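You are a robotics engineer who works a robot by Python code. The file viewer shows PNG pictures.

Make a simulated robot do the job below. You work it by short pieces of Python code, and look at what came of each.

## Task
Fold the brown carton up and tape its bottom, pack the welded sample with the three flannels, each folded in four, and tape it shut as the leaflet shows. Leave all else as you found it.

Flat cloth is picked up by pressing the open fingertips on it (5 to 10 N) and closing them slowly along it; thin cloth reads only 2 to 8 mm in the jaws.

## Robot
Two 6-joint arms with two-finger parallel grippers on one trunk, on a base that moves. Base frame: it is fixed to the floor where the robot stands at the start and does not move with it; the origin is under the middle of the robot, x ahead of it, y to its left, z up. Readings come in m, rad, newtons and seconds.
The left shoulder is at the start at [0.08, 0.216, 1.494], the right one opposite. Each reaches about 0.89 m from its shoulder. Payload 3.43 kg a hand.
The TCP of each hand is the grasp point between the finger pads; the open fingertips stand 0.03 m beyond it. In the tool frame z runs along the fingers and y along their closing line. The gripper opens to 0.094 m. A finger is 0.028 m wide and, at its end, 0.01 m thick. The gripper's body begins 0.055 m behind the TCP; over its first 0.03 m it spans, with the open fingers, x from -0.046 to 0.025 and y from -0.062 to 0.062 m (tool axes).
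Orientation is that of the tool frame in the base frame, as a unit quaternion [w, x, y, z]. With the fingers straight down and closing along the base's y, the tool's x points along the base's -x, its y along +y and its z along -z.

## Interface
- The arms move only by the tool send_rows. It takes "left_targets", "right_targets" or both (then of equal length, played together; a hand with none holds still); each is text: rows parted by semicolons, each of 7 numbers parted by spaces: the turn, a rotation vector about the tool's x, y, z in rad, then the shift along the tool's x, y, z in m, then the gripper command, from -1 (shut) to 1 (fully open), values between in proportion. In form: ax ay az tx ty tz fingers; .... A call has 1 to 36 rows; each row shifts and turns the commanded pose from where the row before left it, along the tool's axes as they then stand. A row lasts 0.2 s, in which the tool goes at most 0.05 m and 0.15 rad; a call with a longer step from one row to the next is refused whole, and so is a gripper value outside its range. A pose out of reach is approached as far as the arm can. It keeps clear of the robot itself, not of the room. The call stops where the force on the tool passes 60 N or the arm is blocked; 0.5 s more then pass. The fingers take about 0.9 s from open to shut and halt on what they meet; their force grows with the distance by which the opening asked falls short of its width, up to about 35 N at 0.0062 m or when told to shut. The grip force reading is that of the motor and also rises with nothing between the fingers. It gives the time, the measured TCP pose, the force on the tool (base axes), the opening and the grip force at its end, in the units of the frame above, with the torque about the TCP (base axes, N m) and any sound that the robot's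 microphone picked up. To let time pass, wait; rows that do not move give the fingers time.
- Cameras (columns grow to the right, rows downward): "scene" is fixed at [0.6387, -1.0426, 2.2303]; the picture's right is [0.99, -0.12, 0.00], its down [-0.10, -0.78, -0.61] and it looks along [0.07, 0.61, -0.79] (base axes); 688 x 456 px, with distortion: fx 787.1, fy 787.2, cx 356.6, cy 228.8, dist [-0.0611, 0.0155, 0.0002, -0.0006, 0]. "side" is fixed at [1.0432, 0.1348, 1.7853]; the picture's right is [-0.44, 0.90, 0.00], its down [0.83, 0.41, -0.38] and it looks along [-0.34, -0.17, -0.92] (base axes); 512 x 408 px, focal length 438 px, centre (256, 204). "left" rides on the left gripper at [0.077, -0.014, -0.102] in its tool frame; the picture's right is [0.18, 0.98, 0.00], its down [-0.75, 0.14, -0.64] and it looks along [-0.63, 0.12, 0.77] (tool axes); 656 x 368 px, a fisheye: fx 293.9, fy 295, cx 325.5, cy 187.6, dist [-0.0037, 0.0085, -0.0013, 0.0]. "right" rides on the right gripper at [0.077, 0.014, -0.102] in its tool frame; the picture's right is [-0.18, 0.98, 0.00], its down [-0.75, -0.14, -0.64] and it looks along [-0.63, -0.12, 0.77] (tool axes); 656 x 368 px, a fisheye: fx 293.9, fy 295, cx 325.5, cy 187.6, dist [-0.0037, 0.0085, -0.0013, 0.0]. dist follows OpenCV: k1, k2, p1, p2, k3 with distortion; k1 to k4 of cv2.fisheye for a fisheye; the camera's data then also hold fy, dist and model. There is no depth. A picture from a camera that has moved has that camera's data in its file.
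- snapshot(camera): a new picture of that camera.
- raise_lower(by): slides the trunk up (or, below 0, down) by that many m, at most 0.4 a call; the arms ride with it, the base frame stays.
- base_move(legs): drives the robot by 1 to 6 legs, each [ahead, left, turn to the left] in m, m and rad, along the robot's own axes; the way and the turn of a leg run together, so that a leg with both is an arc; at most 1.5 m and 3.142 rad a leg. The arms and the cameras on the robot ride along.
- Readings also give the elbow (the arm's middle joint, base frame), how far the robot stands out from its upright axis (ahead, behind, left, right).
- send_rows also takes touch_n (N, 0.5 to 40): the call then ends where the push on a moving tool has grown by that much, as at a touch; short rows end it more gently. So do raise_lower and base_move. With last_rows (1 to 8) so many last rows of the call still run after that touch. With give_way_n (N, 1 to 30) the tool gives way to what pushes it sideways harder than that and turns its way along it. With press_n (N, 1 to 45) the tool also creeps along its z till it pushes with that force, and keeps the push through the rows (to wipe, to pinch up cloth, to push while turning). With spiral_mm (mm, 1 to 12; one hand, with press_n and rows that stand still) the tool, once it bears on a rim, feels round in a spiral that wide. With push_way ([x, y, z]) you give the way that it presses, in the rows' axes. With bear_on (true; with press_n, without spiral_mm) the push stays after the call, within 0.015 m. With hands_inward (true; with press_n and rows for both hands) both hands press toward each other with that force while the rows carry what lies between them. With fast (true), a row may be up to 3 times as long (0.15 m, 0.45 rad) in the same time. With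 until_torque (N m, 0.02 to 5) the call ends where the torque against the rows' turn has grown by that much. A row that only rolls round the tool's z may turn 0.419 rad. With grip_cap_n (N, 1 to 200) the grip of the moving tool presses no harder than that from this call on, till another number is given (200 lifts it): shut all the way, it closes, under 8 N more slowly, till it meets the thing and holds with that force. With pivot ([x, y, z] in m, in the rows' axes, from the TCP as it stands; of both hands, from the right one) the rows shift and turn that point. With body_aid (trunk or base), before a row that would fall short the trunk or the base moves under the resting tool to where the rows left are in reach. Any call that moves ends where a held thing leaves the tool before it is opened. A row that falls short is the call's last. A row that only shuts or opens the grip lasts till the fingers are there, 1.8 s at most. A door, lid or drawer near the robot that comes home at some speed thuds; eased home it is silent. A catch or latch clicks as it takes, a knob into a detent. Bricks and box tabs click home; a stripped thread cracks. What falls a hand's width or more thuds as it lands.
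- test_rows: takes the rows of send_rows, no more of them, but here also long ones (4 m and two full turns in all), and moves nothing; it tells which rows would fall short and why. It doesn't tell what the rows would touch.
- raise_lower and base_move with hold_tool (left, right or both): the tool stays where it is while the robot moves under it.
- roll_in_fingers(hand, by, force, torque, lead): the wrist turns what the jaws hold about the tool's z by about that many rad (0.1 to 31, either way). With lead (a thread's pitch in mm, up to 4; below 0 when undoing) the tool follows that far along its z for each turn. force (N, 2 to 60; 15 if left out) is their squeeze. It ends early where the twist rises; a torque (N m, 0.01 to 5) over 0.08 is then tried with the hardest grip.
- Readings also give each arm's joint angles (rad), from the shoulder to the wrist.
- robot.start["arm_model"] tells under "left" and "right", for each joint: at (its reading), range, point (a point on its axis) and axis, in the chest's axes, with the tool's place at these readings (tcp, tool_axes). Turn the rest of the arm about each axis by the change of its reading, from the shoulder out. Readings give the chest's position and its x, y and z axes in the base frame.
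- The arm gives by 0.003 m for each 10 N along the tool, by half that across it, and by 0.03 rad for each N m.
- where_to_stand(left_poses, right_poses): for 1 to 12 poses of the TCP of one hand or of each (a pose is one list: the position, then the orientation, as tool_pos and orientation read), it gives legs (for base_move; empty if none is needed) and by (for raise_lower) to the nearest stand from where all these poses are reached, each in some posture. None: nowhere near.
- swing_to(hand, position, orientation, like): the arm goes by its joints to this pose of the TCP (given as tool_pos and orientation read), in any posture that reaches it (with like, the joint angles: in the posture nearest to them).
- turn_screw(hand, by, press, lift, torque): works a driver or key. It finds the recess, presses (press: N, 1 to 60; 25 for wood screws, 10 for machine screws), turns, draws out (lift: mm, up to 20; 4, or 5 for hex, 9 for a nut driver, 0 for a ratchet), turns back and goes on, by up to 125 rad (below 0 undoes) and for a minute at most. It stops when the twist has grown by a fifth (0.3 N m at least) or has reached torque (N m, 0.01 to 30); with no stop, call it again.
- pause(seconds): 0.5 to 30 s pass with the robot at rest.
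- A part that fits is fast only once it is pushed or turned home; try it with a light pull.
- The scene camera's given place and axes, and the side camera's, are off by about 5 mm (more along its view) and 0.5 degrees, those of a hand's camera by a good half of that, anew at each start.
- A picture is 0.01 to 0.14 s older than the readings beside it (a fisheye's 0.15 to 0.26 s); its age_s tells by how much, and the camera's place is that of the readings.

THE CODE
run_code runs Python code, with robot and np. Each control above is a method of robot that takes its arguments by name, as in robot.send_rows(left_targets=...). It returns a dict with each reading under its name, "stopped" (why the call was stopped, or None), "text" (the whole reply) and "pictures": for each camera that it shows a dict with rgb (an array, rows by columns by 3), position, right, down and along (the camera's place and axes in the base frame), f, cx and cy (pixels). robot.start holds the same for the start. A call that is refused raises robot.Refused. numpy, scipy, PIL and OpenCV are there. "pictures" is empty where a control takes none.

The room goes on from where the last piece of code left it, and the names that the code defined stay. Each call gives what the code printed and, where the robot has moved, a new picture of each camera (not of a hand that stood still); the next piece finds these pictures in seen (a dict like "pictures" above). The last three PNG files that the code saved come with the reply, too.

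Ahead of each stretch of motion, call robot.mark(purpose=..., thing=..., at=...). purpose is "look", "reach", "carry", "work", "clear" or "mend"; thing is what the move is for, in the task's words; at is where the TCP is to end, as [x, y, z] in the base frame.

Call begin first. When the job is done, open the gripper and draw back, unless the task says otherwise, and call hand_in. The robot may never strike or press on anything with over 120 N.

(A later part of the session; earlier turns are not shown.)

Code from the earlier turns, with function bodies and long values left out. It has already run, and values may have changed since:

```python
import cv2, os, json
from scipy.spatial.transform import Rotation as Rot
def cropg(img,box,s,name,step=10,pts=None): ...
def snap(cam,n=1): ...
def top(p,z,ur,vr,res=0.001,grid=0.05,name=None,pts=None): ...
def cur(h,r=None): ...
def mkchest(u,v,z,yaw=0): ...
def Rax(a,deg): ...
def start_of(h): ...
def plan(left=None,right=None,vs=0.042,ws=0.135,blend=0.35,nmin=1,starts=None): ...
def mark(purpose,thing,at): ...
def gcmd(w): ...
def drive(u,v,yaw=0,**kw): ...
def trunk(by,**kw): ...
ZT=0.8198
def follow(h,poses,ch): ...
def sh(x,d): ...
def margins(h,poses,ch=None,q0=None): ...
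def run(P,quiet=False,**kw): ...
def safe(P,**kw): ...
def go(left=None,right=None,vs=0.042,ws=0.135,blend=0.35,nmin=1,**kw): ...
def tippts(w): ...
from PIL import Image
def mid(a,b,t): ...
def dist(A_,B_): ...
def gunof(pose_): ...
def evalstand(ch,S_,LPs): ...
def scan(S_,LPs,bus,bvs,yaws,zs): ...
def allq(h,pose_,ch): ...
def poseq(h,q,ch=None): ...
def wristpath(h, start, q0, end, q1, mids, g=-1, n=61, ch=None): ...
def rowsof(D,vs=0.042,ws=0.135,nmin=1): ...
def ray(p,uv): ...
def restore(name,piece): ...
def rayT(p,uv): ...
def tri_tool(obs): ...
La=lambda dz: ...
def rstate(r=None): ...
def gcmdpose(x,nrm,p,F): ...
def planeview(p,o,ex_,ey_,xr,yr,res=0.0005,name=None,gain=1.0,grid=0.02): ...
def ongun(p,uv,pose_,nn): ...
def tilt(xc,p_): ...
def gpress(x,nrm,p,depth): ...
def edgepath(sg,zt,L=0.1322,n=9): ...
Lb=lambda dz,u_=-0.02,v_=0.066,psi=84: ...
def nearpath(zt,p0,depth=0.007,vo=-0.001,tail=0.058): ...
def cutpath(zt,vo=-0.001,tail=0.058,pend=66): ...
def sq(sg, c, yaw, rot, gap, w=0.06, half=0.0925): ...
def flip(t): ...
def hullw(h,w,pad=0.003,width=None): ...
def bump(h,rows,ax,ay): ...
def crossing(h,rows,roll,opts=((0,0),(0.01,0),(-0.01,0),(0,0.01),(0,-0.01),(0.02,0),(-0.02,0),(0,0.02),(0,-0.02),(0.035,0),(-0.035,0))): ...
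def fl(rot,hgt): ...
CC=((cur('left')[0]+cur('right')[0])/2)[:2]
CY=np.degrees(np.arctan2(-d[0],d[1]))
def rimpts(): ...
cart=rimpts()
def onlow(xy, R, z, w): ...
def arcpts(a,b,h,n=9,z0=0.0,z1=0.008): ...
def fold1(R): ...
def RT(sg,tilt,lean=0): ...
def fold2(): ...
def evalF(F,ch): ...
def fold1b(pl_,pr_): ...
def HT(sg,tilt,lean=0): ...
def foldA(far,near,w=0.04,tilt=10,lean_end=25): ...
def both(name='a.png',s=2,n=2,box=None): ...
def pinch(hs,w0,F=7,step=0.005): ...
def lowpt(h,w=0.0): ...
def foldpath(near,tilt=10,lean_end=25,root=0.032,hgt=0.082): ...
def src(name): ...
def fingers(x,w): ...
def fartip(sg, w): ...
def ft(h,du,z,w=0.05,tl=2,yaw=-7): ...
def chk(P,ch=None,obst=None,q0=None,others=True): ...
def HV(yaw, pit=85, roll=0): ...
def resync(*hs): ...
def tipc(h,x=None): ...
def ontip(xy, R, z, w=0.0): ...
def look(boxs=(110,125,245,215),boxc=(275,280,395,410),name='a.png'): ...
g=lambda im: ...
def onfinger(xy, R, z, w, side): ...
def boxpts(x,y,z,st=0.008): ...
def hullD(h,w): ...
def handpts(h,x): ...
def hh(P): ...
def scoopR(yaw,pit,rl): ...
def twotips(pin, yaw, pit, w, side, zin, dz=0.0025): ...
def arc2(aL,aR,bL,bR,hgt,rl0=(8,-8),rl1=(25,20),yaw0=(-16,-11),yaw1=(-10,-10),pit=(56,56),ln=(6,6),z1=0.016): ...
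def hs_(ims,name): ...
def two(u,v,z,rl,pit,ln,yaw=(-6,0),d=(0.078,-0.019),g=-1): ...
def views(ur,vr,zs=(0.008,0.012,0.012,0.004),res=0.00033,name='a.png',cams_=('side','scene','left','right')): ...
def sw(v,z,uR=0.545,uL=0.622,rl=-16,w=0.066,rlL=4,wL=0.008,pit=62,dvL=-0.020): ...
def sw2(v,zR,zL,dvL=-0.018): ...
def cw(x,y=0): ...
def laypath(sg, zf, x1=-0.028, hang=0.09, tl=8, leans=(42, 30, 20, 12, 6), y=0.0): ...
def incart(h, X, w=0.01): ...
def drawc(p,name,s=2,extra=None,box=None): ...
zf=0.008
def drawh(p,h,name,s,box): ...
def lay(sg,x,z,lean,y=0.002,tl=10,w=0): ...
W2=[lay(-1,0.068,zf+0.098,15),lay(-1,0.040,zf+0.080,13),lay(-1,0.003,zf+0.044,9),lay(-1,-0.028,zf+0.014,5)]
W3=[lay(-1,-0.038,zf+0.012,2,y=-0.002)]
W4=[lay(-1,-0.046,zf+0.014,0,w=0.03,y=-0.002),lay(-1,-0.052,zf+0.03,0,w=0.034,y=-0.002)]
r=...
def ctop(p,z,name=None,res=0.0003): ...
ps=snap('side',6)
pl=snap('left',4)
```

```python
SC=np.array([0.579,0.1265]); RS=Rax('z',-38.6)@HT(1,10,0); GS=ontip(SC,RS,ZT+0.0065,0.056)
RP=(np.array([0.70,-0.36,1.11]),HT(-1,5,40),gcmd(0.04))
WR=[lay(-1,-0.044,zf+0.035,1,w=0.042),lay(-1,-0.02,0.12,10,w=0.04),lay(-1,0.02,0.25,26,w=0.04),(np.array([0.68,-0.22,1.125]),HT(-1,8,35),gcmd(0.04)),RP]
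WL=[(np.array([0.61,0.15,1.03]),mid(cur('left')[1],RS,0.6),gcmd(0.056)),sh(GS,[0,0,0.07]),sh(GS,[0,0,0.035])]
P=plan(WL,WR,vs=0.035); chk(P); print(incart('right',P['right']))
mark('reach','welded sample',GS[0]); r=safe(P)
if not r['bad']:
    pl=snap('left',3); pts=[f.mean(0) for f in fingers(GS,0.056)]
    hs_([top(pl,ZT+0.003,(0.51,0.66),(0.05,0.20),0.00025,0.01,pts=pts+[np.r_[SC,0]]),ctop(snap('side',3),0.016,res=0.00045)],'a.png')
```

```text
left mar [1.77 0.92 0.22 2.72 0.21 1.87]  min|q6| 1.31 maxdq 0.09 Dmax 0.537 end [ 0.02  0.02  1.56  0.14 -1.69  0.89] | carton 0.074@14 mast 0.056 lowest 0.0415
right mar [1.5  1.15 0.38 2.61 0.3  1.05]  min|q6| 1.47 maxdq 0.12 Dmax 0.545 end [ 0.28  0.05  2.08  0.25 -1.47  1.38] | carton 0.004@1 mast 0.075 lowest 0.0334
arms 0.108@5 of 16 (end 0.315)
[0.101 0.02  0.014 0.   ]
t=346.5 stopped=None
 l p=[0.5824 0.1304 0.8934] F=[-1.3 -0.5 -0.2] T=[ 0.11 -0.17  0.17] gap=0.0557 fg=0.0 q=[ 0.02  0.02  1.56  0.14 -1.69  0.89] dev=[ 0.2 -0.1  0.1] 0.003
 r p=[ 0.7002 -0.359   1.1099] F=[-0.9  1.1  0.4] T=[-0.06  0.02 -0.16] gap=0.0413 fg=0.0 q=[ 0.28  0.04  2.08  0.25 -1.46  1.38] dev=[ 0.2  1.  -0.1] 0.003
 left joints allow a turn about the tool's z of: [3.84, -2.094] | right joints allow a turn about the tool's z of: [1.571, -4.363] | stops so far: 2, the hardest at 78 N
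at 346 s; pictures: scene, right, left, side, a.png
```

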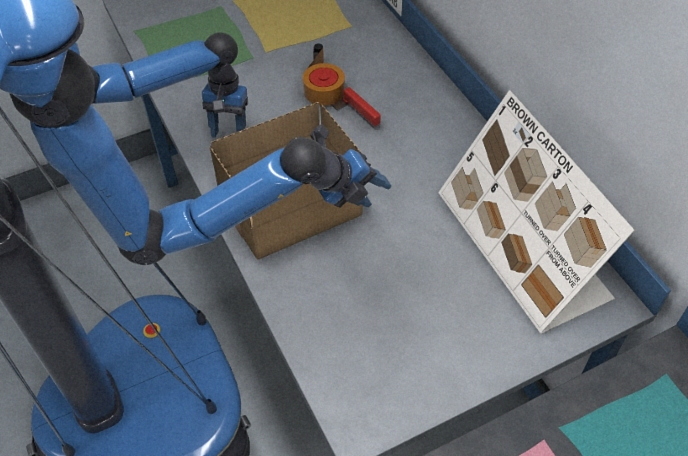

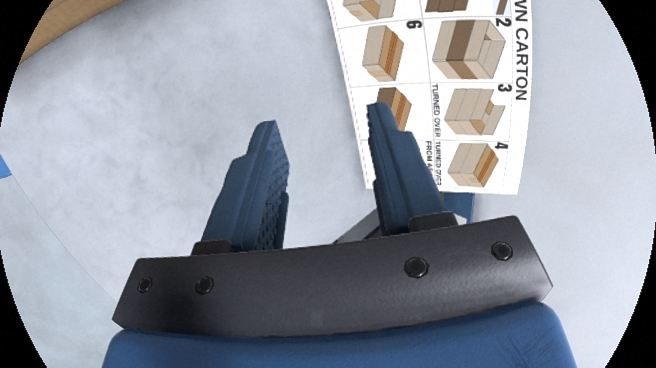

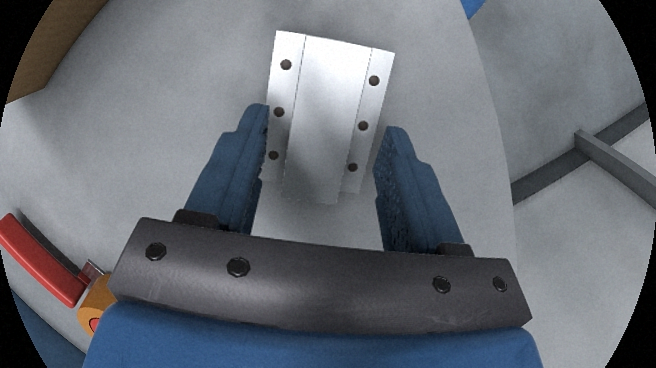

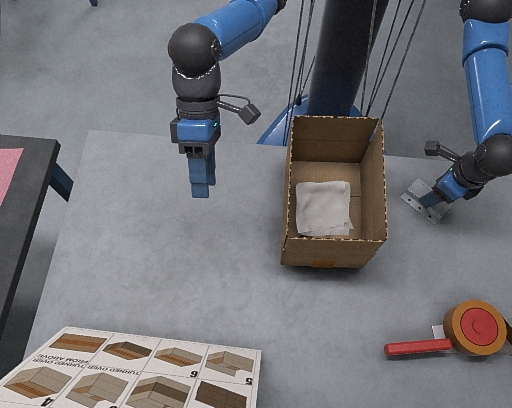

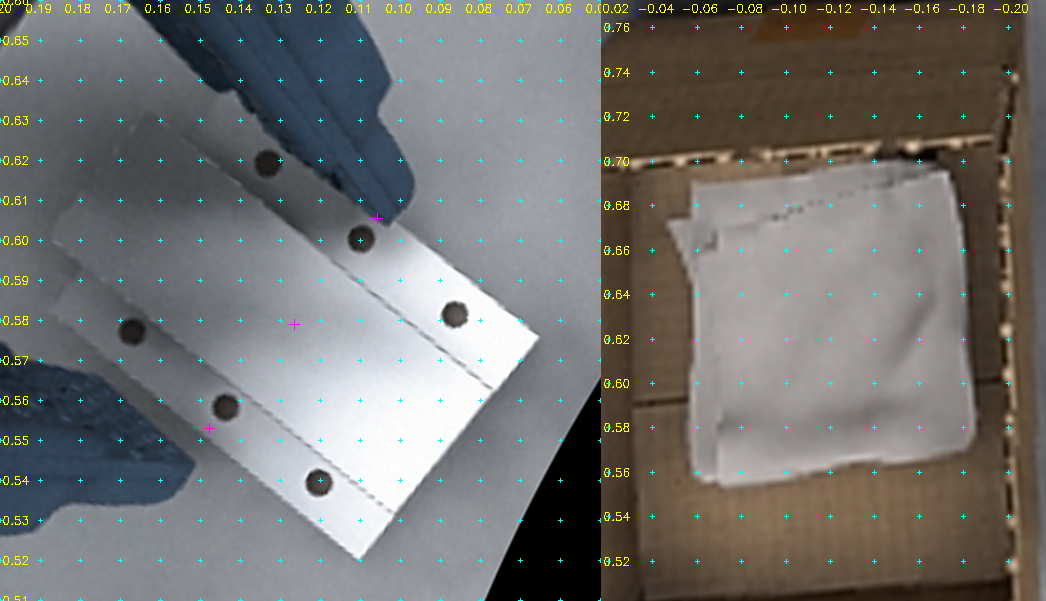

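```python
r=go(left=[GS],vs=0.025,quiet=True)
if not r['bad']: r=run({'left':[GS[:2]+(-1,)]})
def layS(x,z,lean,y=-0.003): return ontip(cw(x,y),Rax('z',CY)@HT(1,10,lean),ZT+z,0)
WL=[(GS[0]+[0.005,0,0.08],mid(RS,layS(0,0,22)[1],0.1),-1),(np.array([0.64,0.10,1.10]),mid(RS,layS(0,0,22)[1],0.65),-1),layS(0.03,0.265,22),layS(0.015,0.17,13),layS(0.0,0.10,4)]
P=plan(left=WL,vs=0.035)
spts=boxpts((-0.049,0.049),(-0.036,0.036),(0,0.024),0.012)@Rax('z',90-38.6).T+[*SC,ZT]; sT=(spts-GS[0])@GS[1]
print('sample to carton',min(dist(np.c_[x[0]+sT@x[1].T,np.zeros(len(sT))],cart) for x in P['left'])); chk(P); print(incart('left',P['left'][-5:],0.034))
mark('carry','welded sample',layS(0,0.025,0)[0])
if 0.028<r['left_finger_gap']<0.04:
    r=safe(P); drawc(snap('left',3),'a.png',2); drawc(snap('side',3),'b.png',5,box=(260,90,420,280))
```

```text
t=348.6 stopped=None
 l p=[0.5822 0.1307 0.8579] F=[-1.5 -1.2 -0.7] T=[ 0.25 -0.24  0.19] gap=0.0357 fg=35.0 q=[ 0.02  0.04  1.43  0.13 -1.58  0.87] dev=[-0.   0.2 -0.4] 0.003
 left joints allow a turn about the tool's z of: [3.84, -2.094] | stops so far: 2, the hardest at 78 N
sample to carton 0.03662311297676702
left mar [1.26 1.16 0.47 2.66 0.06 0.79]  min|q6| 1.55 maxdq 0.14 Dmax 0.554 end [-0.55  0.24  1.47  0.11 -1.55  2.17] | carton 0.009@19 mast 0.075 lowest 0.0181
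arms 0.062@14 of 20 (end 0.121)
[0.072 0.058 0.009 0.069]
t=353.0 stopped=None
 l p=[ 0.6301 -0.1146  0.9517] F=[-0.8 -1.1 -2.5] T=[ 0.13 -0.18  0.18] gap=0.0357 fg=35.0 q=[-0.55  0.24  1.47  0.11 -1.56  2.16] dev=[-0.1  0.2 -0.3] 0.006
 left joints allow a turn about the tool's z of: [5.061, -0.698] | stops so far: 2, the hardest at 78 N
at 353 s; pictures: scene, left, side, a.png, b.png
```

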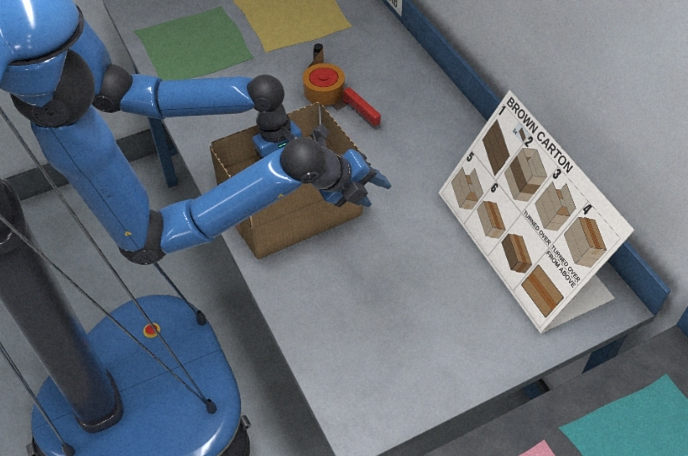

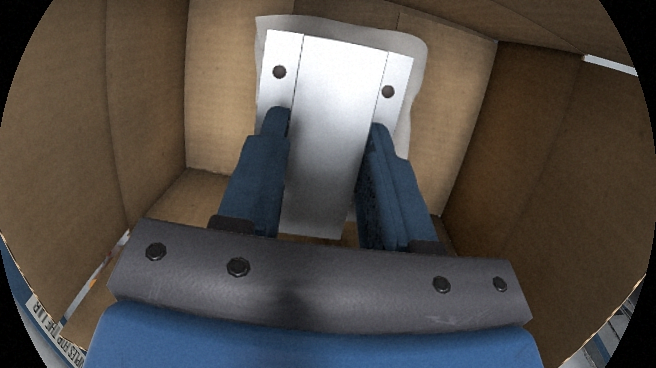

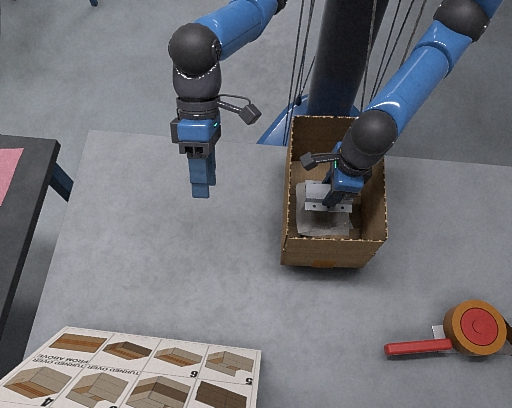

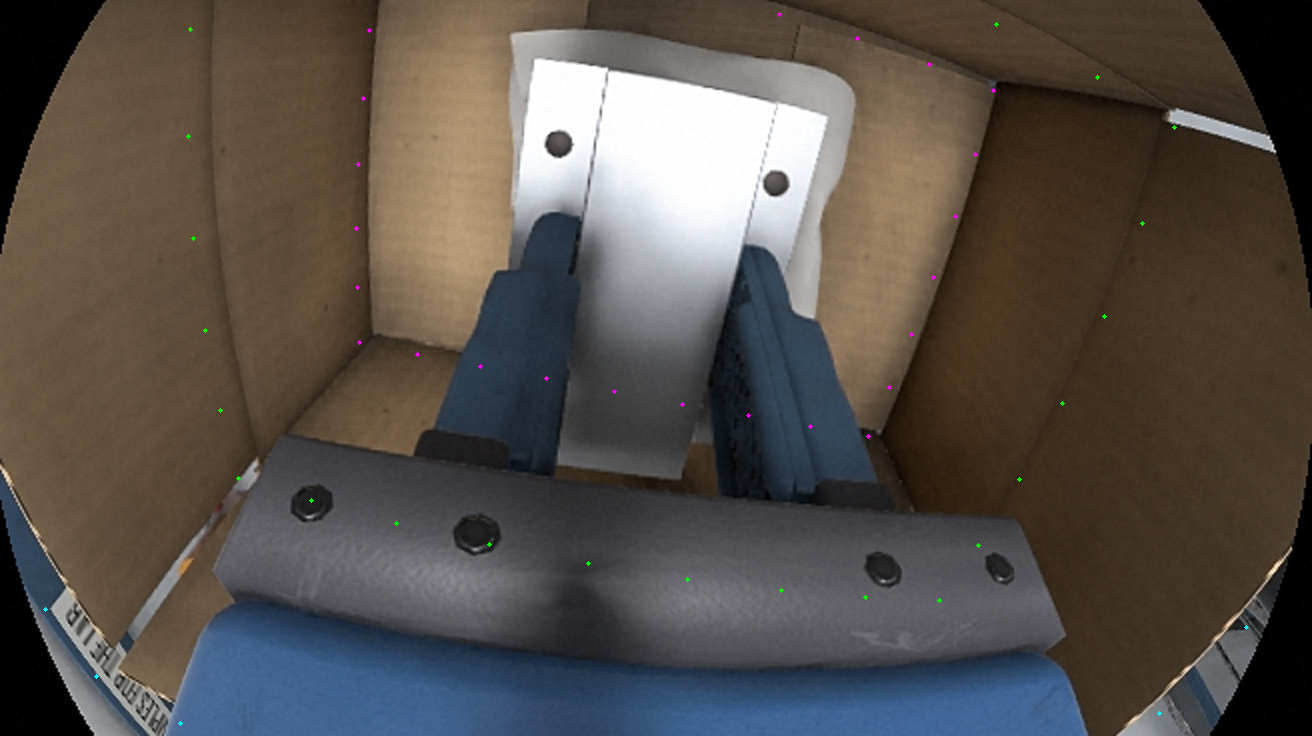

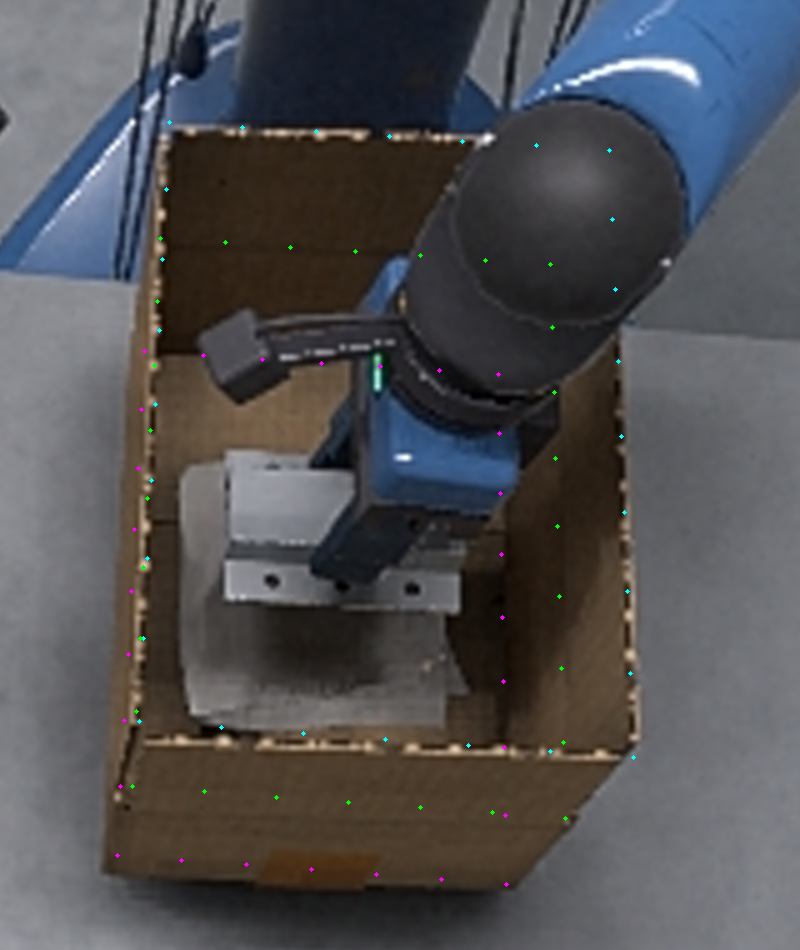

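```python
r=go(left=[layS(-0.002,0.06,1,-0.001),layS(-0.003,0.032,0,-0.001)],vs=0.025)
if not r['bad']: r=go(left=[layS(-0.003,0.016,0,-0.001)],vs=0.003,touch_n=5)
print(lowpt('left',0.036)-[0,0,ZT])
```

```text
t=354.2 stopped=None
 l p=[ 0.6292 -0.1125  0.8841] F=[-1.4 -0.1 -2.4] T=[ 0.04 -0.21  0.23] gap=0.0357 fg=35.1 q=[-0.53  0.28  1.19  0.15 -1.38  2.11] dev=[-0.1  0.3  0.3] 0.003
 left joints allow a turn about the tool's z of: [5.061, -0.873] | stops so far: 2, the hardest at 78 N
t=356.3 stopped=None
 l p=[ 0.629  -0.1126  0.8691] F=[-0.4 -0.   0.9] T=[ 0.2  -0.01  0.14] gap=0.0357 fg=34.9 q=[-0.53  0.3   1.13  0.15 -1.33  2.1 ] dev=[-0.2  0.2  1.3] 0.003
 left joints allow a turn about the tool's z of: [5.061, -0.873] | stops so far: 2, the hardest at 78 N
[ 0.6288 -0.104   0.0176]
at 356 s; pictures: scene, left, side
```

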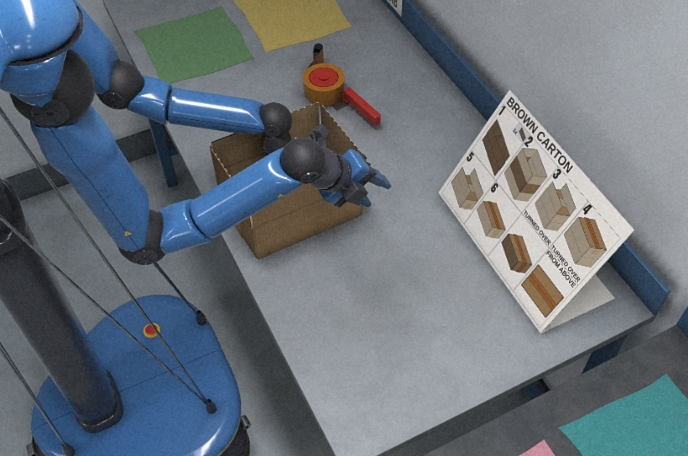

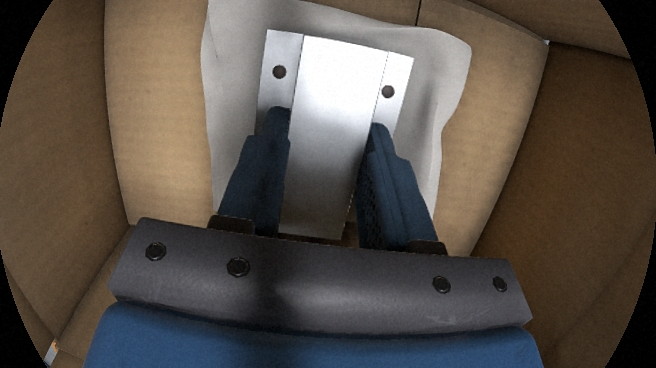

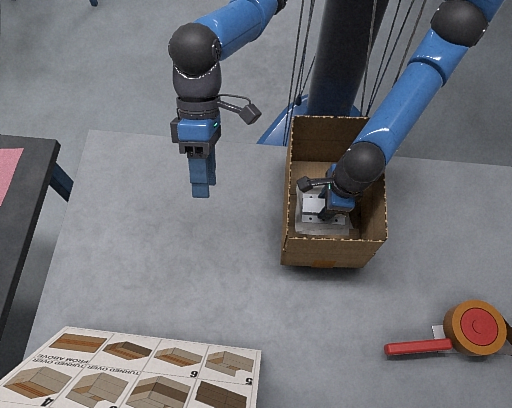

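```python
def scoop(R0,n,pin,w,zin,dz):
    n=np.r_[n[:2],0]/np.linalg.norm(n[:2]); a=np.cross([0,0,1],n); R=Rot.from_rotvec(a*np.arcsin(dz/(w+0.004))).as_matrix()@R0
    side=-np.sign(R[:,1]@n); T=tippts(w); X=T[T[:,1]*side>0]@R.T; c=R@np.array([0,side*w/2,0.03])
    return (np.array([pin[0]-c[0],pin[1]-c[1],zin-X[:,2].min()]),R,gcmd(w))
def seqposes(u0,vc,rlL0=-5,rlL=55,rlR=38):
    Fq={'left':[],'right':[]}
    for u,z,l in((u0+0.245,0.002,-3),(u0+0.19,0.06,8),(u0+0.135,0.10,22),(u0+0.04,0.012,45),(u0+0.05,0.006,-5)):
        for h,sg in(('left',1),('right',-1)): Fq[h].append(ontip((u,vc+sg*0.108),HT(sg,10,l),ZT+z))
    F2_={'left':[],'right':[]}
    for v,z,a,b,pit,ln in((-0.105,0.002,rlL0,-7,56,6),(-0.03,0.10,25,15,58,8),(0.03,0.06,45,30,62,12),(0.08,0.025,rlL,rlR,64,14),(0.04,0.011,4,-16,62,12),(0.14,0.02,4,-20,62,12)):
        l_,r_=two(u0+0.025,vc+v,z,(a,b),pit,ln,(0,0),(0.085,-0.014)); F2_['left'].append(l_); F2_['right'].append(r_)
    return Fq,F2_
res=[]
for ub in(0.03,0.06,0.09,0.12):
  for dvb in(-0.06,-0.03,0,0.03,0.06):
    for cz in(1.30,1.34,1.38,1.42,1.46):
        ch=mkchest(ub,0.545+dvb,cz,0); Fq,F2_=seqposes(0.50,0.545); o=[]
        for F in(Fq,F2_):
            for h in F:
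                m,Q=follow(h,[x[:2] for x in F[h]],ch); o.append(m)
                if F is F2_ and h=='right': q2=Q[:,0].min() if Q is not None else -9
        res.append((min(min(o),q2+1.03+0.1),ub,dvb,cz,np.round(o,2),round(q2,2)))
for x in sorted(res,key=lambda a:-a[0])[:12]: print(x)
```

```text
(np.float64(0.0905940992807941), 0.09, 0, 1.38, array([0.09, 0.09, 0.09, 0.17]), np.float64(-1.04))
(np.float64(0.0620987101855226), 0.12, 0.03, 1.38, array([0.17, 0.13, 0.06, 0.13]), np.float64(-1.06))
(np.float64(0.05740620185496481), 0.09, -0.03, 1.38, array([0.12, 0.06, 0.08, 0.16]), np.float64(-1.07))
(np.float64(0.040383814391677625), 0.12, 0, 1.38, array([0.15, 0.15, 0.05, 0.12]), np.float64(-1.09))
(np.float64(0.040383814391677625), 0.12, 0, 1.42, array([0.14, 0.14, 0.15, 0.21]), np.float64(-1.09))
(np.float64(0.012997331635423187), 0.12, -0.03, 1.38, array([0.13, 0.17, 0.04, 0.11]), np.float64(-1.12))
(np.float64(0.012997331635423187), 0.12, -0.03, 1.42, array([0.17, 0.11, 0.16, 0.21]), np.float64(-1.12))
(np.float64(0.012410683524131105), 0.12, 0.06, 1.38, array([0.19, 0.12, 0.01, 0.13]), np.float64(-1.02))
(np.float64(0.008069800545204009), 0.09, -0.06, 1.38, array([0.13, 0.01, 0.07, 0.17]), np.float64(-1.09))
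(np.float64(0.00694122790462548), 0.06, 0, 1.34, array([0.01, 0.01, 0.02, 0.13]), np.float64(-0.99))
(np.float64(-0.011624740318104315), 0.12, -0.06, 1.38, array([0.12, 0.19, 0.03, 0.12]), np.float64(-1.14))
(np.float64(-0.011624740318104315), 0.12, -0.06, 1.42, array([0.18, 0.06, 0.14, 0.18]), np.float64(-1.14))
at 356 s; pictures: none, as the robot has not moved
```

```python
resync('left'); x0=start_of('left')
mark('clear','welded sample',[0.70,0.08,1.11])
r=run({'left':[(x0[0],x0[1],gcmd(0.052))]},quiet=True)
g=gcmd(0.052); LP=(np.array([0.71,0.09,1.12]),HT(1,8,36),gcmd(0.035))
WL=[layS(-0.003,0.07,1,-0.001)[:2]+(g,),layS(0.012,0.16,12,-0.001)[:2]+(g,),layS(0.03,0.255,25,0)[:2]+(gcmd(0.045),),LP]
P=plan(left=WL,vs=0.035); chk(P)
r=safe(P)
ps=snap('side',3); ctop(ps,0.03,'a.png')
if not r['bad']:
    mark('reach','green flannel',[0.745,0.655,0.86]); r=drive(0.095,0.55,0)
if not r['stopped']: r=trunk(-0.10)
ims=[top(snap(c,3),ZT+0.001,(0.45,1.10),(0.36,0.74),0.0008,0.05) for c in('left','right','scene')]; hs_(ims,'b.png')
```

```text
left mar [1.26 1.24 0.47 2.71 0.31 0.79]  min|q6| 1.37 maxdq 0.14 Dmax 0.607 end [-0.11  0.09  2.09  0.04 -1.54  1.75] | carton 0.007@1 mast 0.072 lowest 0.0289
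arms 0.066@6 of 15 (end 0.262)
t=360.6 stopped=None
 l p=[0.71   0.0899 1.1188] F=[-1.2 -1.9 -0.6] T=[ 0.15 -0.32  0.31] gap=0.0341 fg=0.1 q=[-0.11  0.09  2.09  0.05 -1.54  1.74] dev=[-0.  -0.1 -1.2] 0.003
 left joints allow a turn about the tool's z of: [4.712, -1.222] | stops so far: 2, the hardest at 78 N
t=365.2 stopped=None
 l p=[0.6356 0.7131 1.1187] F=[-1.1  0.1  0. ] T=[-0.   -0.29  0.14] gap=0.0341 fg=0.1 q=[-0.11  0.09  2.09  0.05 -1.54  1.74]
 r p=[0.6367 0.2643 1.1102] F=[-0.7  0.4 -0.3] T=[ 0.12  0.02 -0.06] gap=0.0413 fg=0.0 q=[ 0.28  0.04  2.08  0.25 -1.46  1.38]
 stops so far: 2, the hardest at 78 N
base (array([0.0906, 0.5521]), np.float64(0.019511929627082092)) [0.0904 0.5483 1.4903]
t=367.0 stopped=None
 l p=[0.6358 0.7121 1.0193] F=[-0.8 -1.4  1.5] T=[ 0.29 -0.1   0.23] gap=0.0341 fg=0.1 q=[-0.11  0.09  2.09  0.05 -1.54  1.74]
 r p=[0.6367 0.2637 1.0108] F=[-1.6  0.5  0.6] T=[-0.16  0.06  0.1 ] gap=0.0413 fg=0.1 q=[ 0.28  0.04  2.09  0.25 -1.47  1.38]
 stops so far: 2, the hardest at 78 N
chest [0.0903 0.5471 1.39  ]
at 367 s; pictures: scene, right, left, side, a.png, b.png
```

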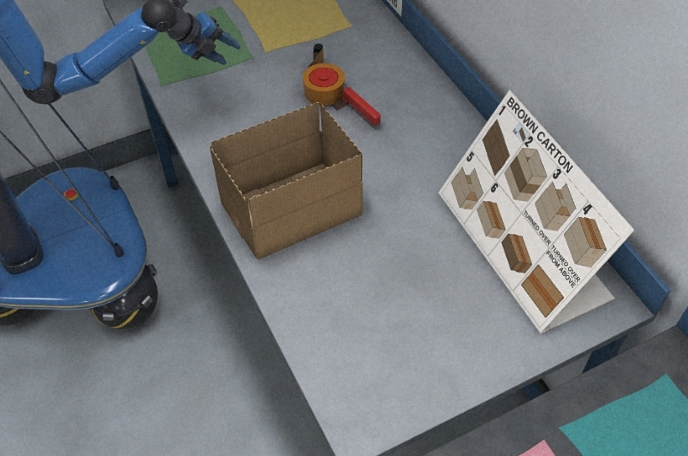

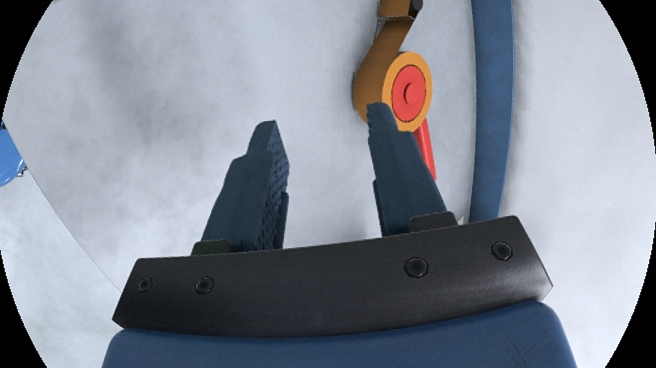

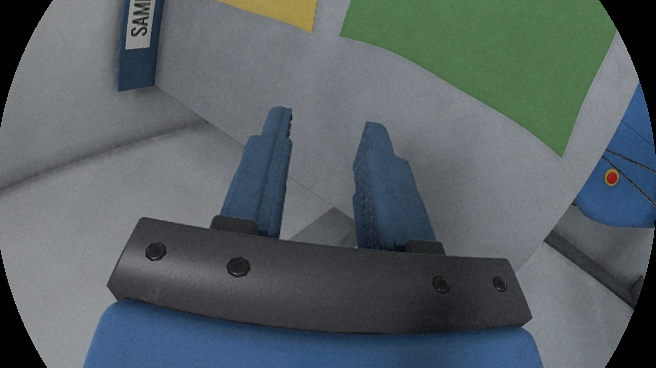

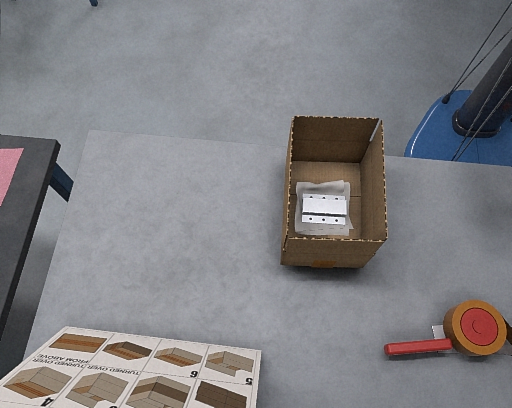

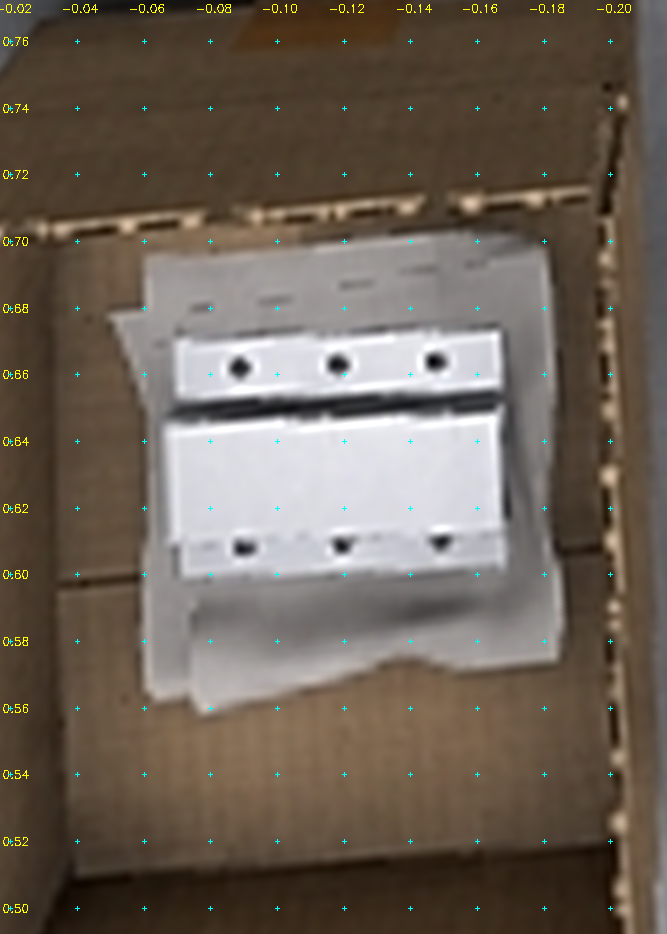

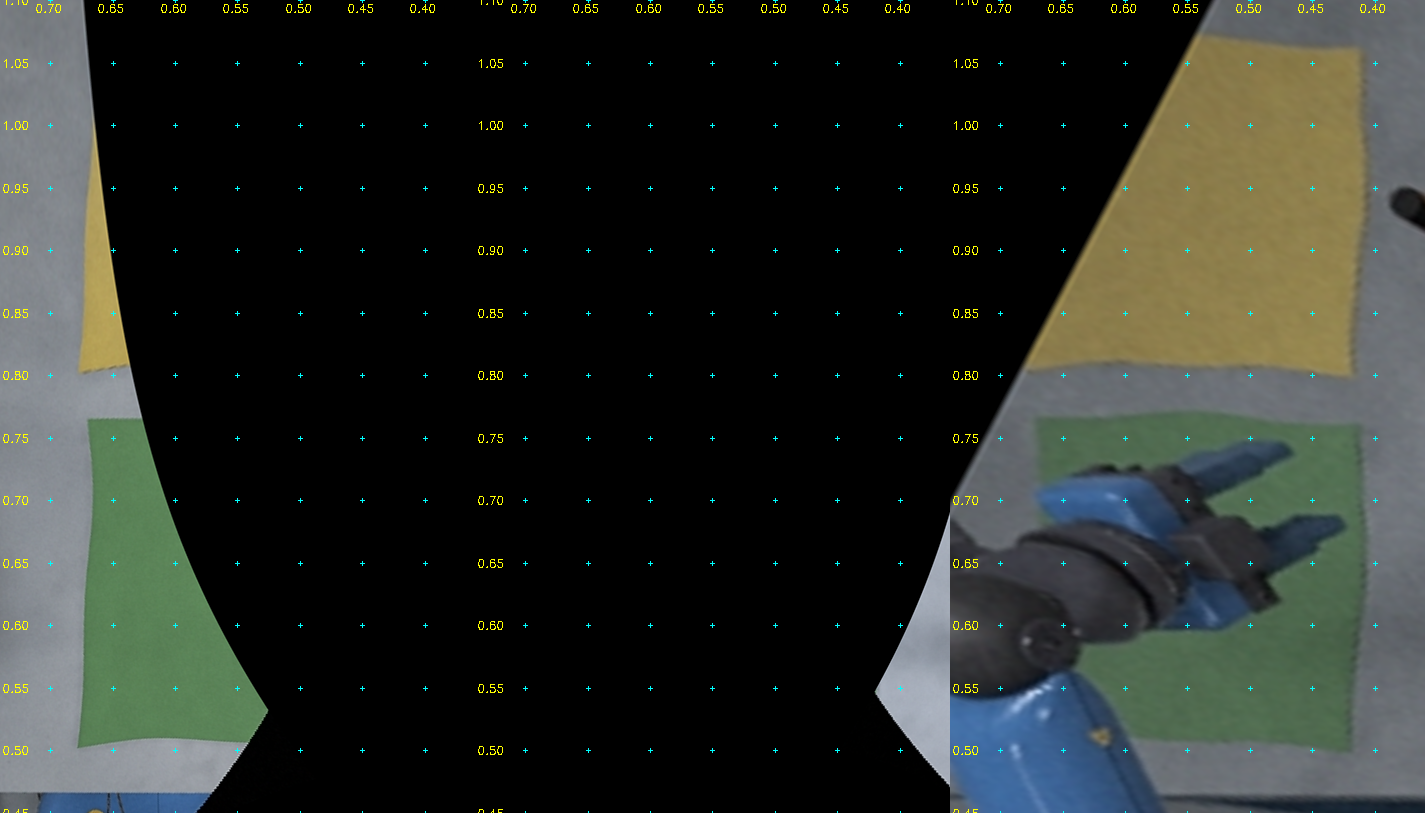

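```python
def farscoop(cor,sg,w=0.031,zin=0.003,dz=0.0015,yaw=0,ins=0.026):
    n=(Rax('z',yaw)@np.array([1,0,0]))[:2]; t=np.array([-n[1],n[0]])
    return scoop(Rax('z',yaw)@HT(sg,10,0),n,np.array(cor)-n*ins-t*sg*0.023,w,ZT+zin,dz)
FC={'left':(0.766,0.670),'right':(0.7605,0.410)}; SG={'left':1,'right':-1}
G={h:farscoop(FC[h],SG[h]) for h in FC}
W={h:[(G[h][0]+[-0.02,0,0.085],mid(cur(h)[1],G[h][1],0.8),G[h][2]),sh(G[h],[0,0,0.018])] for h in G}
P=plan(W['left'],W['right'],vs=0.035); chk(P); print({h:margins(h,[G[h]]) for h in G})
mark('reach','green flannel',G['left'][0]); r=safe(P)
def cornerviews(C,G,w,z=0.001,half=0.06,name='a.png',res=0.0002):
    hs_([top(snap(h,3),ZT+z,(C[h][0]-half-0.02,C[h][0]+half-0.02),(C[h][1]-half,C[h][1]+half),res,0.01,pts=[X for f in fingers(G[h],w) for X in f[[0,3]]]) for h in C],name)
if not r['bad']: cornerviews(FC,G,0.031)
```

```text
left mar [1.71 1.24 0.32 2.68 0.33 1.24]  min|q6| 1.30 maxdq 0.25 Dmax 0.682 end [-0.15  0.92  0.35  0.19 -1.3   1.65] | carton 0.589@7 mast 0.087 lowest 0.0196
right mar [1.62 1.22 0.51 2.63 0.32 1.3 ]  min|q6| 1.45 maxdq 0.25 Dmax 0.668 end [-0.08  0.78  0.64  0.18 -1.45  1.65] | carton 0.228@0 mast 0.087 lowest 0.0196
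arms 0.054@7 of 10 (end 0.055)
{'left': 'out of reach 0.691', 'right': 'mar [1.79 1.34 0.46 2.68 0.66 1.37]  min|q6| 1.35 maxdq 0.00 Dmax 0.677 end [-0.08  0.82  0.5   0.18 -1.35  1.63]'}
t=369.6 stopped=None
 l p=[0.7567 0.6518 0.8719] F=[ 0.4 -0.9 -0.1] T=[ 0.18 -0.06  0.13] gap=0.0310 fg=0.1 q=[-0.15  0.92  0.37  0.18 -1.31  1.66] dev=[-0.1 -0.4 -0.1] 0.002
 r p=[0.7509 0.4278 0.871 ] F=[-1.6  1.2  1.4] T=[-0.03 -0.35 -0.01] gap=0.0323 fg=0.1 q=[-0.08  0.77  0.65  0.18 -1.45  1.65] dev=[-0.3 -0.  -1. ] 0.002
 left joints allow a turn about the tool's z of: [4.538, -1.396] | right joints allow a turn about the tool's z of: [1.222, -4.538] | stops so far: 2, the hardest at 78 N
at 370 s; pictures: scene, right, left, side, a.png
```

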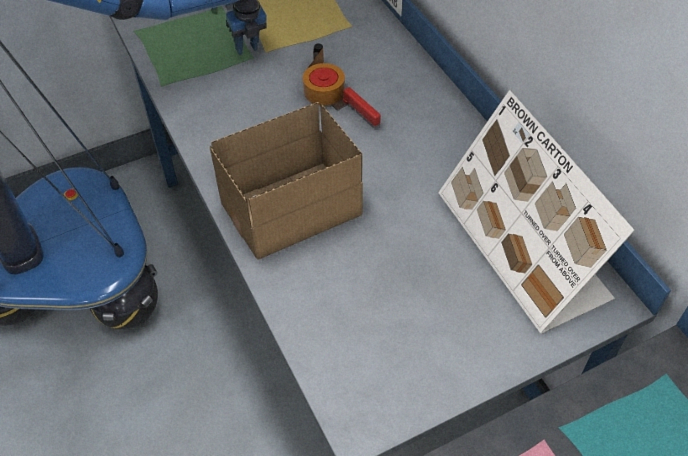

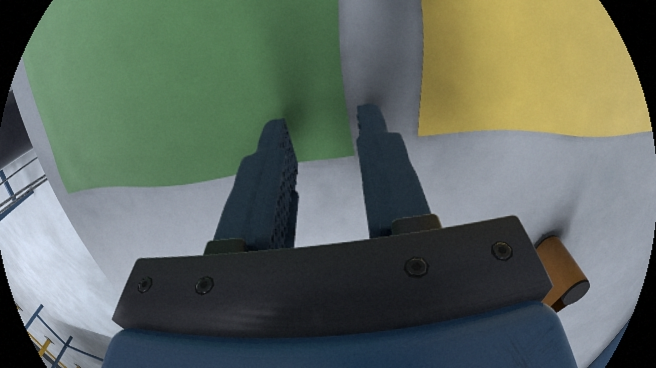

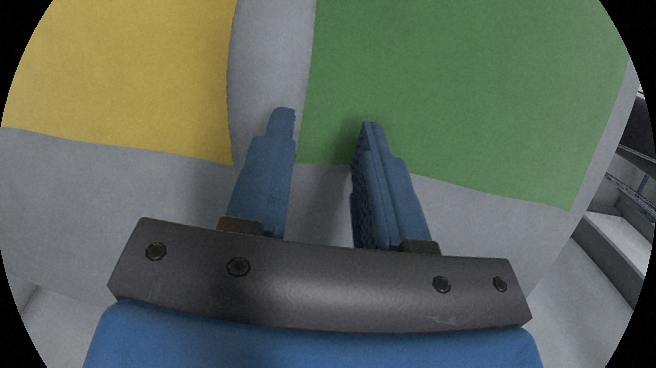

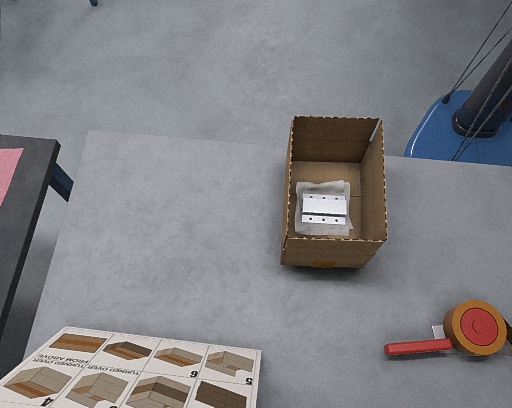

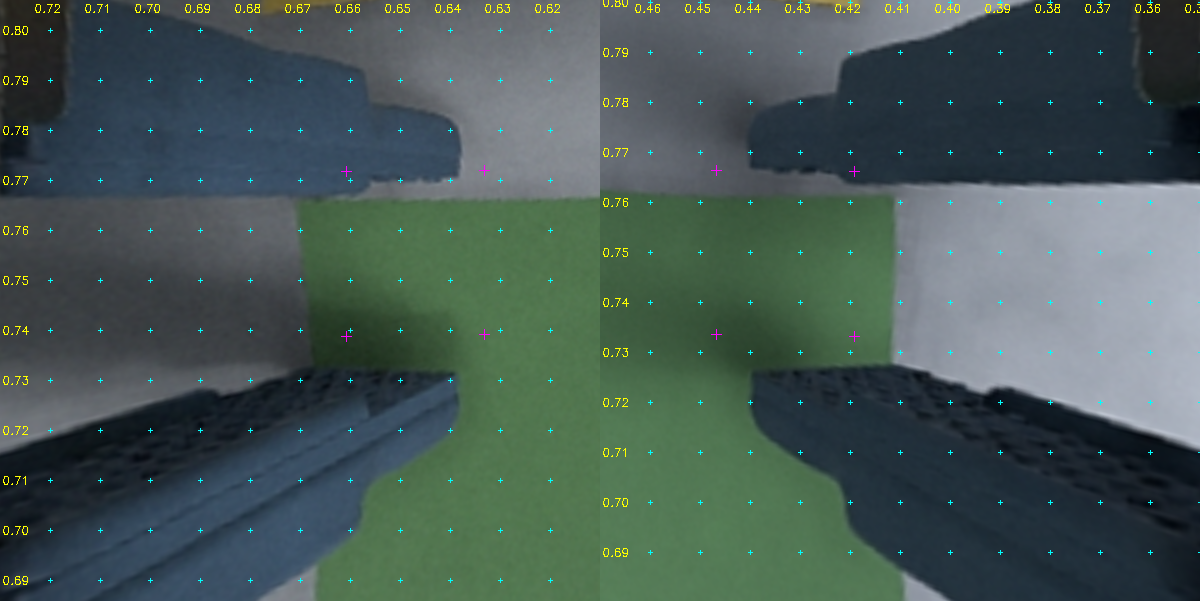

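```python
r=trunk(-0.03,hold_tool='both')
FC={'left':(0.7662,0.669),'right':(0.7615,0.411)}
G={h:farscoop(FC[h],SG[h]) for h in FC}; print({h:margins(h,[G[h]]) for h in G})
r=go([G['left']],[G['right']],vs=0.012,quiet=True)
def farclose(FC,yaw=(0,0)):
    ws=[0.031]*2+[0.026,0.021,0.017,0.013]; PP={}
    for h,y in zip(('left','right'),yaw):
        PP[h]=[farscoop(FC[h],SG[h],w,dz=0.0015*(0.6+0.4*w/0.031),yaw=y) for w in ws]; PP[h]+=[PP[h][-1][:2]+(-1,)]*2
    return PP
if not r['bad']: r=run(farclose(FC),press_n=6)
print([lowpt(h)-[0,0,ZT] for h in FC]); both('a.png',s=4,n=3,box=(220,30,460,190))
```

```text
t=370.7 stopped=None
 l p=[0.7567 0.6519 0.8719] F=[-0.  -0.4 -0.4] T=[-0.01 -0.03  0.07] gap=0.0310 fg=0.1 q=[-0.15  0.83  0.63  0.18 -1.48  1.69]
 r p=[0.7513 0.4276 0.8717] F=[-1.1  0.2  1.8] T=[ 0.14 -0.28 -0.07] gap=0.0323 fg=0.0 q=[-0.08  0.74  0.8   0.18 -1.56  1.67]
 stops so far: 2, the hardest at 78 N
chest [0.0904 0.5471 1.3627]
{'left': 'mar [1.72 1.29 0.44 2.68 0.63 1.34]  min|q6| 1.38 maxdq 0.00 Dmax 0.678 end [-0.15  0.88  0.47  0.18 -1.38  1.67]', 'right': 'mar [1.78 1.4  0.65 2.68 0.52 1.34]  min|q6| 1.48 maxdq 0.00 Dmax 0.665 end [-0.08  0.77  0.69  0.18 -1.48  1.66]'}
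t=378.8 stopped=None
 l p=[0.7479 0.6509 0.8528] F=[0.1 0.7 5.9] T=[ 0.12 -0.16  0.22] gap=0.0029 fg=4.7 q=[-0.15  0.85  0.54  0.18 -1.44  1.68]
 r p=[0.7438 0.4293 0.8531] F=[-0.2  0.7  6.5] T=[-0.14  0.07 -0.06] gap=0.0029 fg=6.5 q=[-0.08  0.75  0.72  0.18 -1.52  1.67]
 left joints allow a turn about the tool's z of: [4.538, -1.222] | right joints allow a turn about the tool's z of: [1.222, -4.538] | stops so far: 2, the hardest at 78 N
[array([0.7458, 0.6596, 0.0014]), array([0.7416, 0.4206, 0.0017])]
at 379 s; pictures: scene, right, left, side, a.png
```

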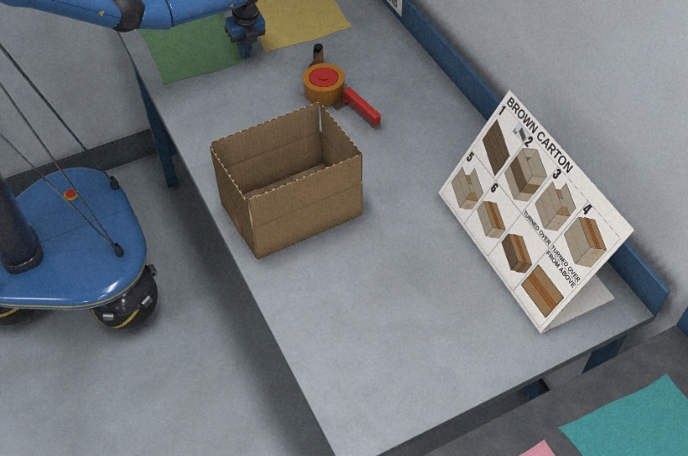

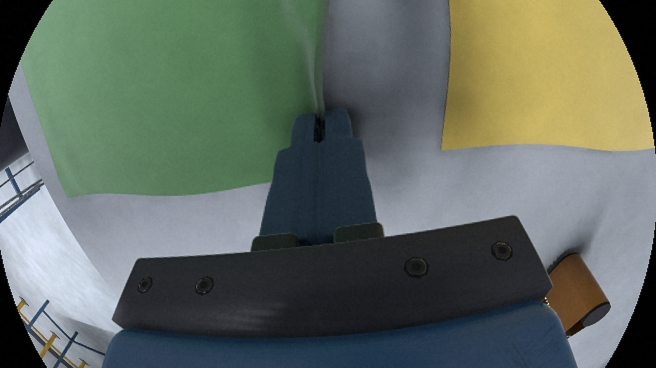

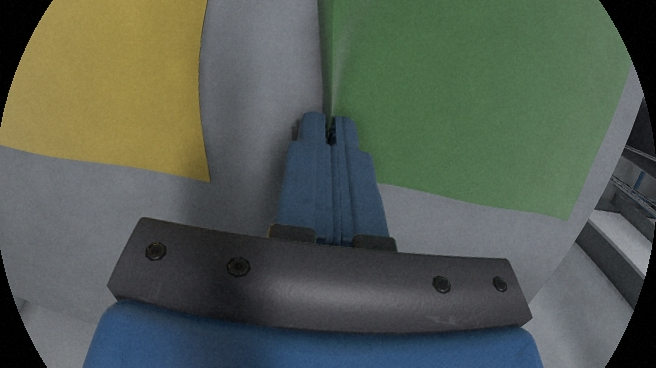

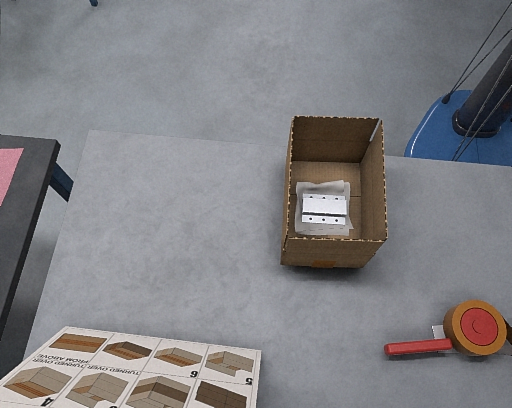

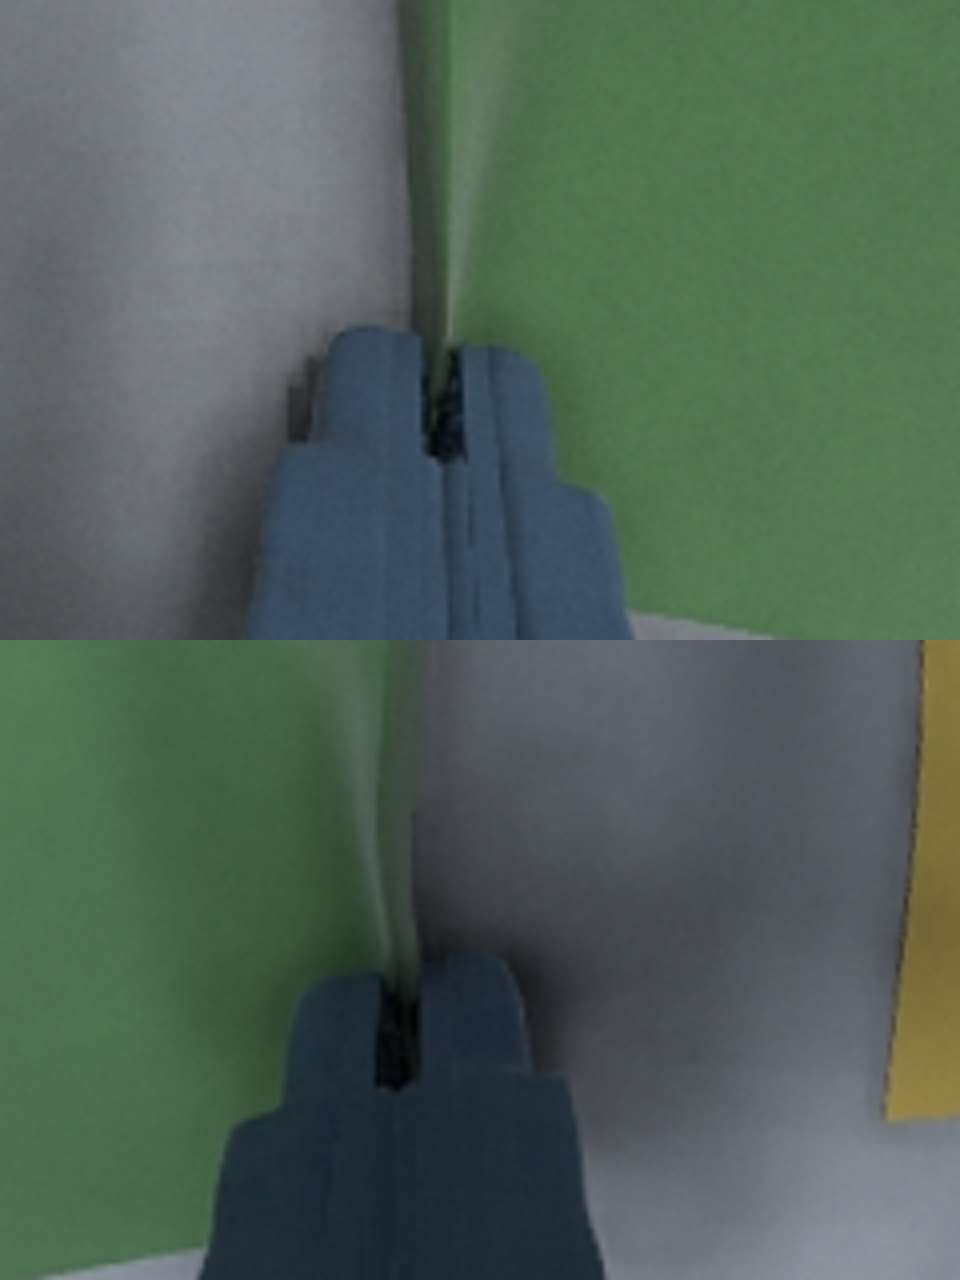

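```python
def fold1(NC,FCn,stop=0.05,lean_end=45):
    W={}
    for h in('left','right'):
        sg=SG[h]; a=tipc(h)[:2]; n=np.array(NC[h])+(a-np.array(FCn[h]))*[0,1]; L=a[0]-n[0]; d=(a-n)/L
        s=L-0.128
        W[h]=[ontip(n+d*x,HT(sg,10,l),ZT+z) for x,z,l in((L-0.008,0.016,0),(0.128+s*0.55,s*0.52,10),(0.136,s*0.95,22),(0.100,s*0.66,32),(0.068,s*0.30,41),(stop,0.014,lean_end))]
    return W
NC={'left':(0.503,0.677),'right':(0.499,0.418)}
W=fold1(NC,FC); P=plan(W['left'],W['right'],vs=0.018); chk(P); print(hh(P).min())
mark('work','green flannel',W['left'][-1][0]); r=safe(P)
def sideviews(ur,name='a.png',z=0.003,vl=(0.58,0.71),vr=(0.385,0.515),res=0.00025):
    hs_([top(snap('left',3),ZT+z,ur,vl,res,0.01),top(snap('right',3),ZT+z,ur,vr,res,0.01)],name)
if not r['bad']: sideviews((0.47,0.67)); both('b.png',s=2.5,n=3,box=(130,0,560,240))
```

```text
left mar [1.49 0.82 0.5  2.68 0.29 0.95]  min|q6| 0.90 maxdq 0.21 Dmax 0.666 end [-0.38 -0.33  2.02 -0.17 -0.9   2.05] | carton 0.588@0 mast 0.061 lowest 0.0060
right mar [1.53 0.78 0.47 2.68 0.27 0.95]  min|q6| 0.89 maxdq 0.18 Dmax 0.654 end [-0.34 -0.37  2.05 -0.17 -0.89  2.05] | carton 0.344@1 mast 0.060 lowest 0.0063
arms 0.039@18 of 19 (end 0.039)
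0.052
t=383.0 stopped=None
 l p=[0.5314 0.6559 0.8606] F=[ 0.6 -0.   0.5] T=[-0.04 -0.13  0.21] gap=0.0029 fg=4.8 q=[-0.38 -0.34  2.01 -0.16 -0.89  2.05] dev=[-0.4  0.1 -3.1] 0.008
 r p=[0.5273 0.4356 0.8613] F=[0.4 0.1 0.1] T=[0.   0.09 0.25] gap=0.0029 fg=6.6 q=[-0.33 -0.37  2.04 -0.16 -0.89  2.04] dev=[-0.5 -0.7 -2.4] 0.009
 left joints allow a turn about the tool's z of: [5.061, -0.873] | right joints allow a turn about the tool's z of: [0.873, -5.061] | stops so far: 2, the hardest at 78 N
at 383 s; pictures: scene, right, left, side, a.png, b.png
```

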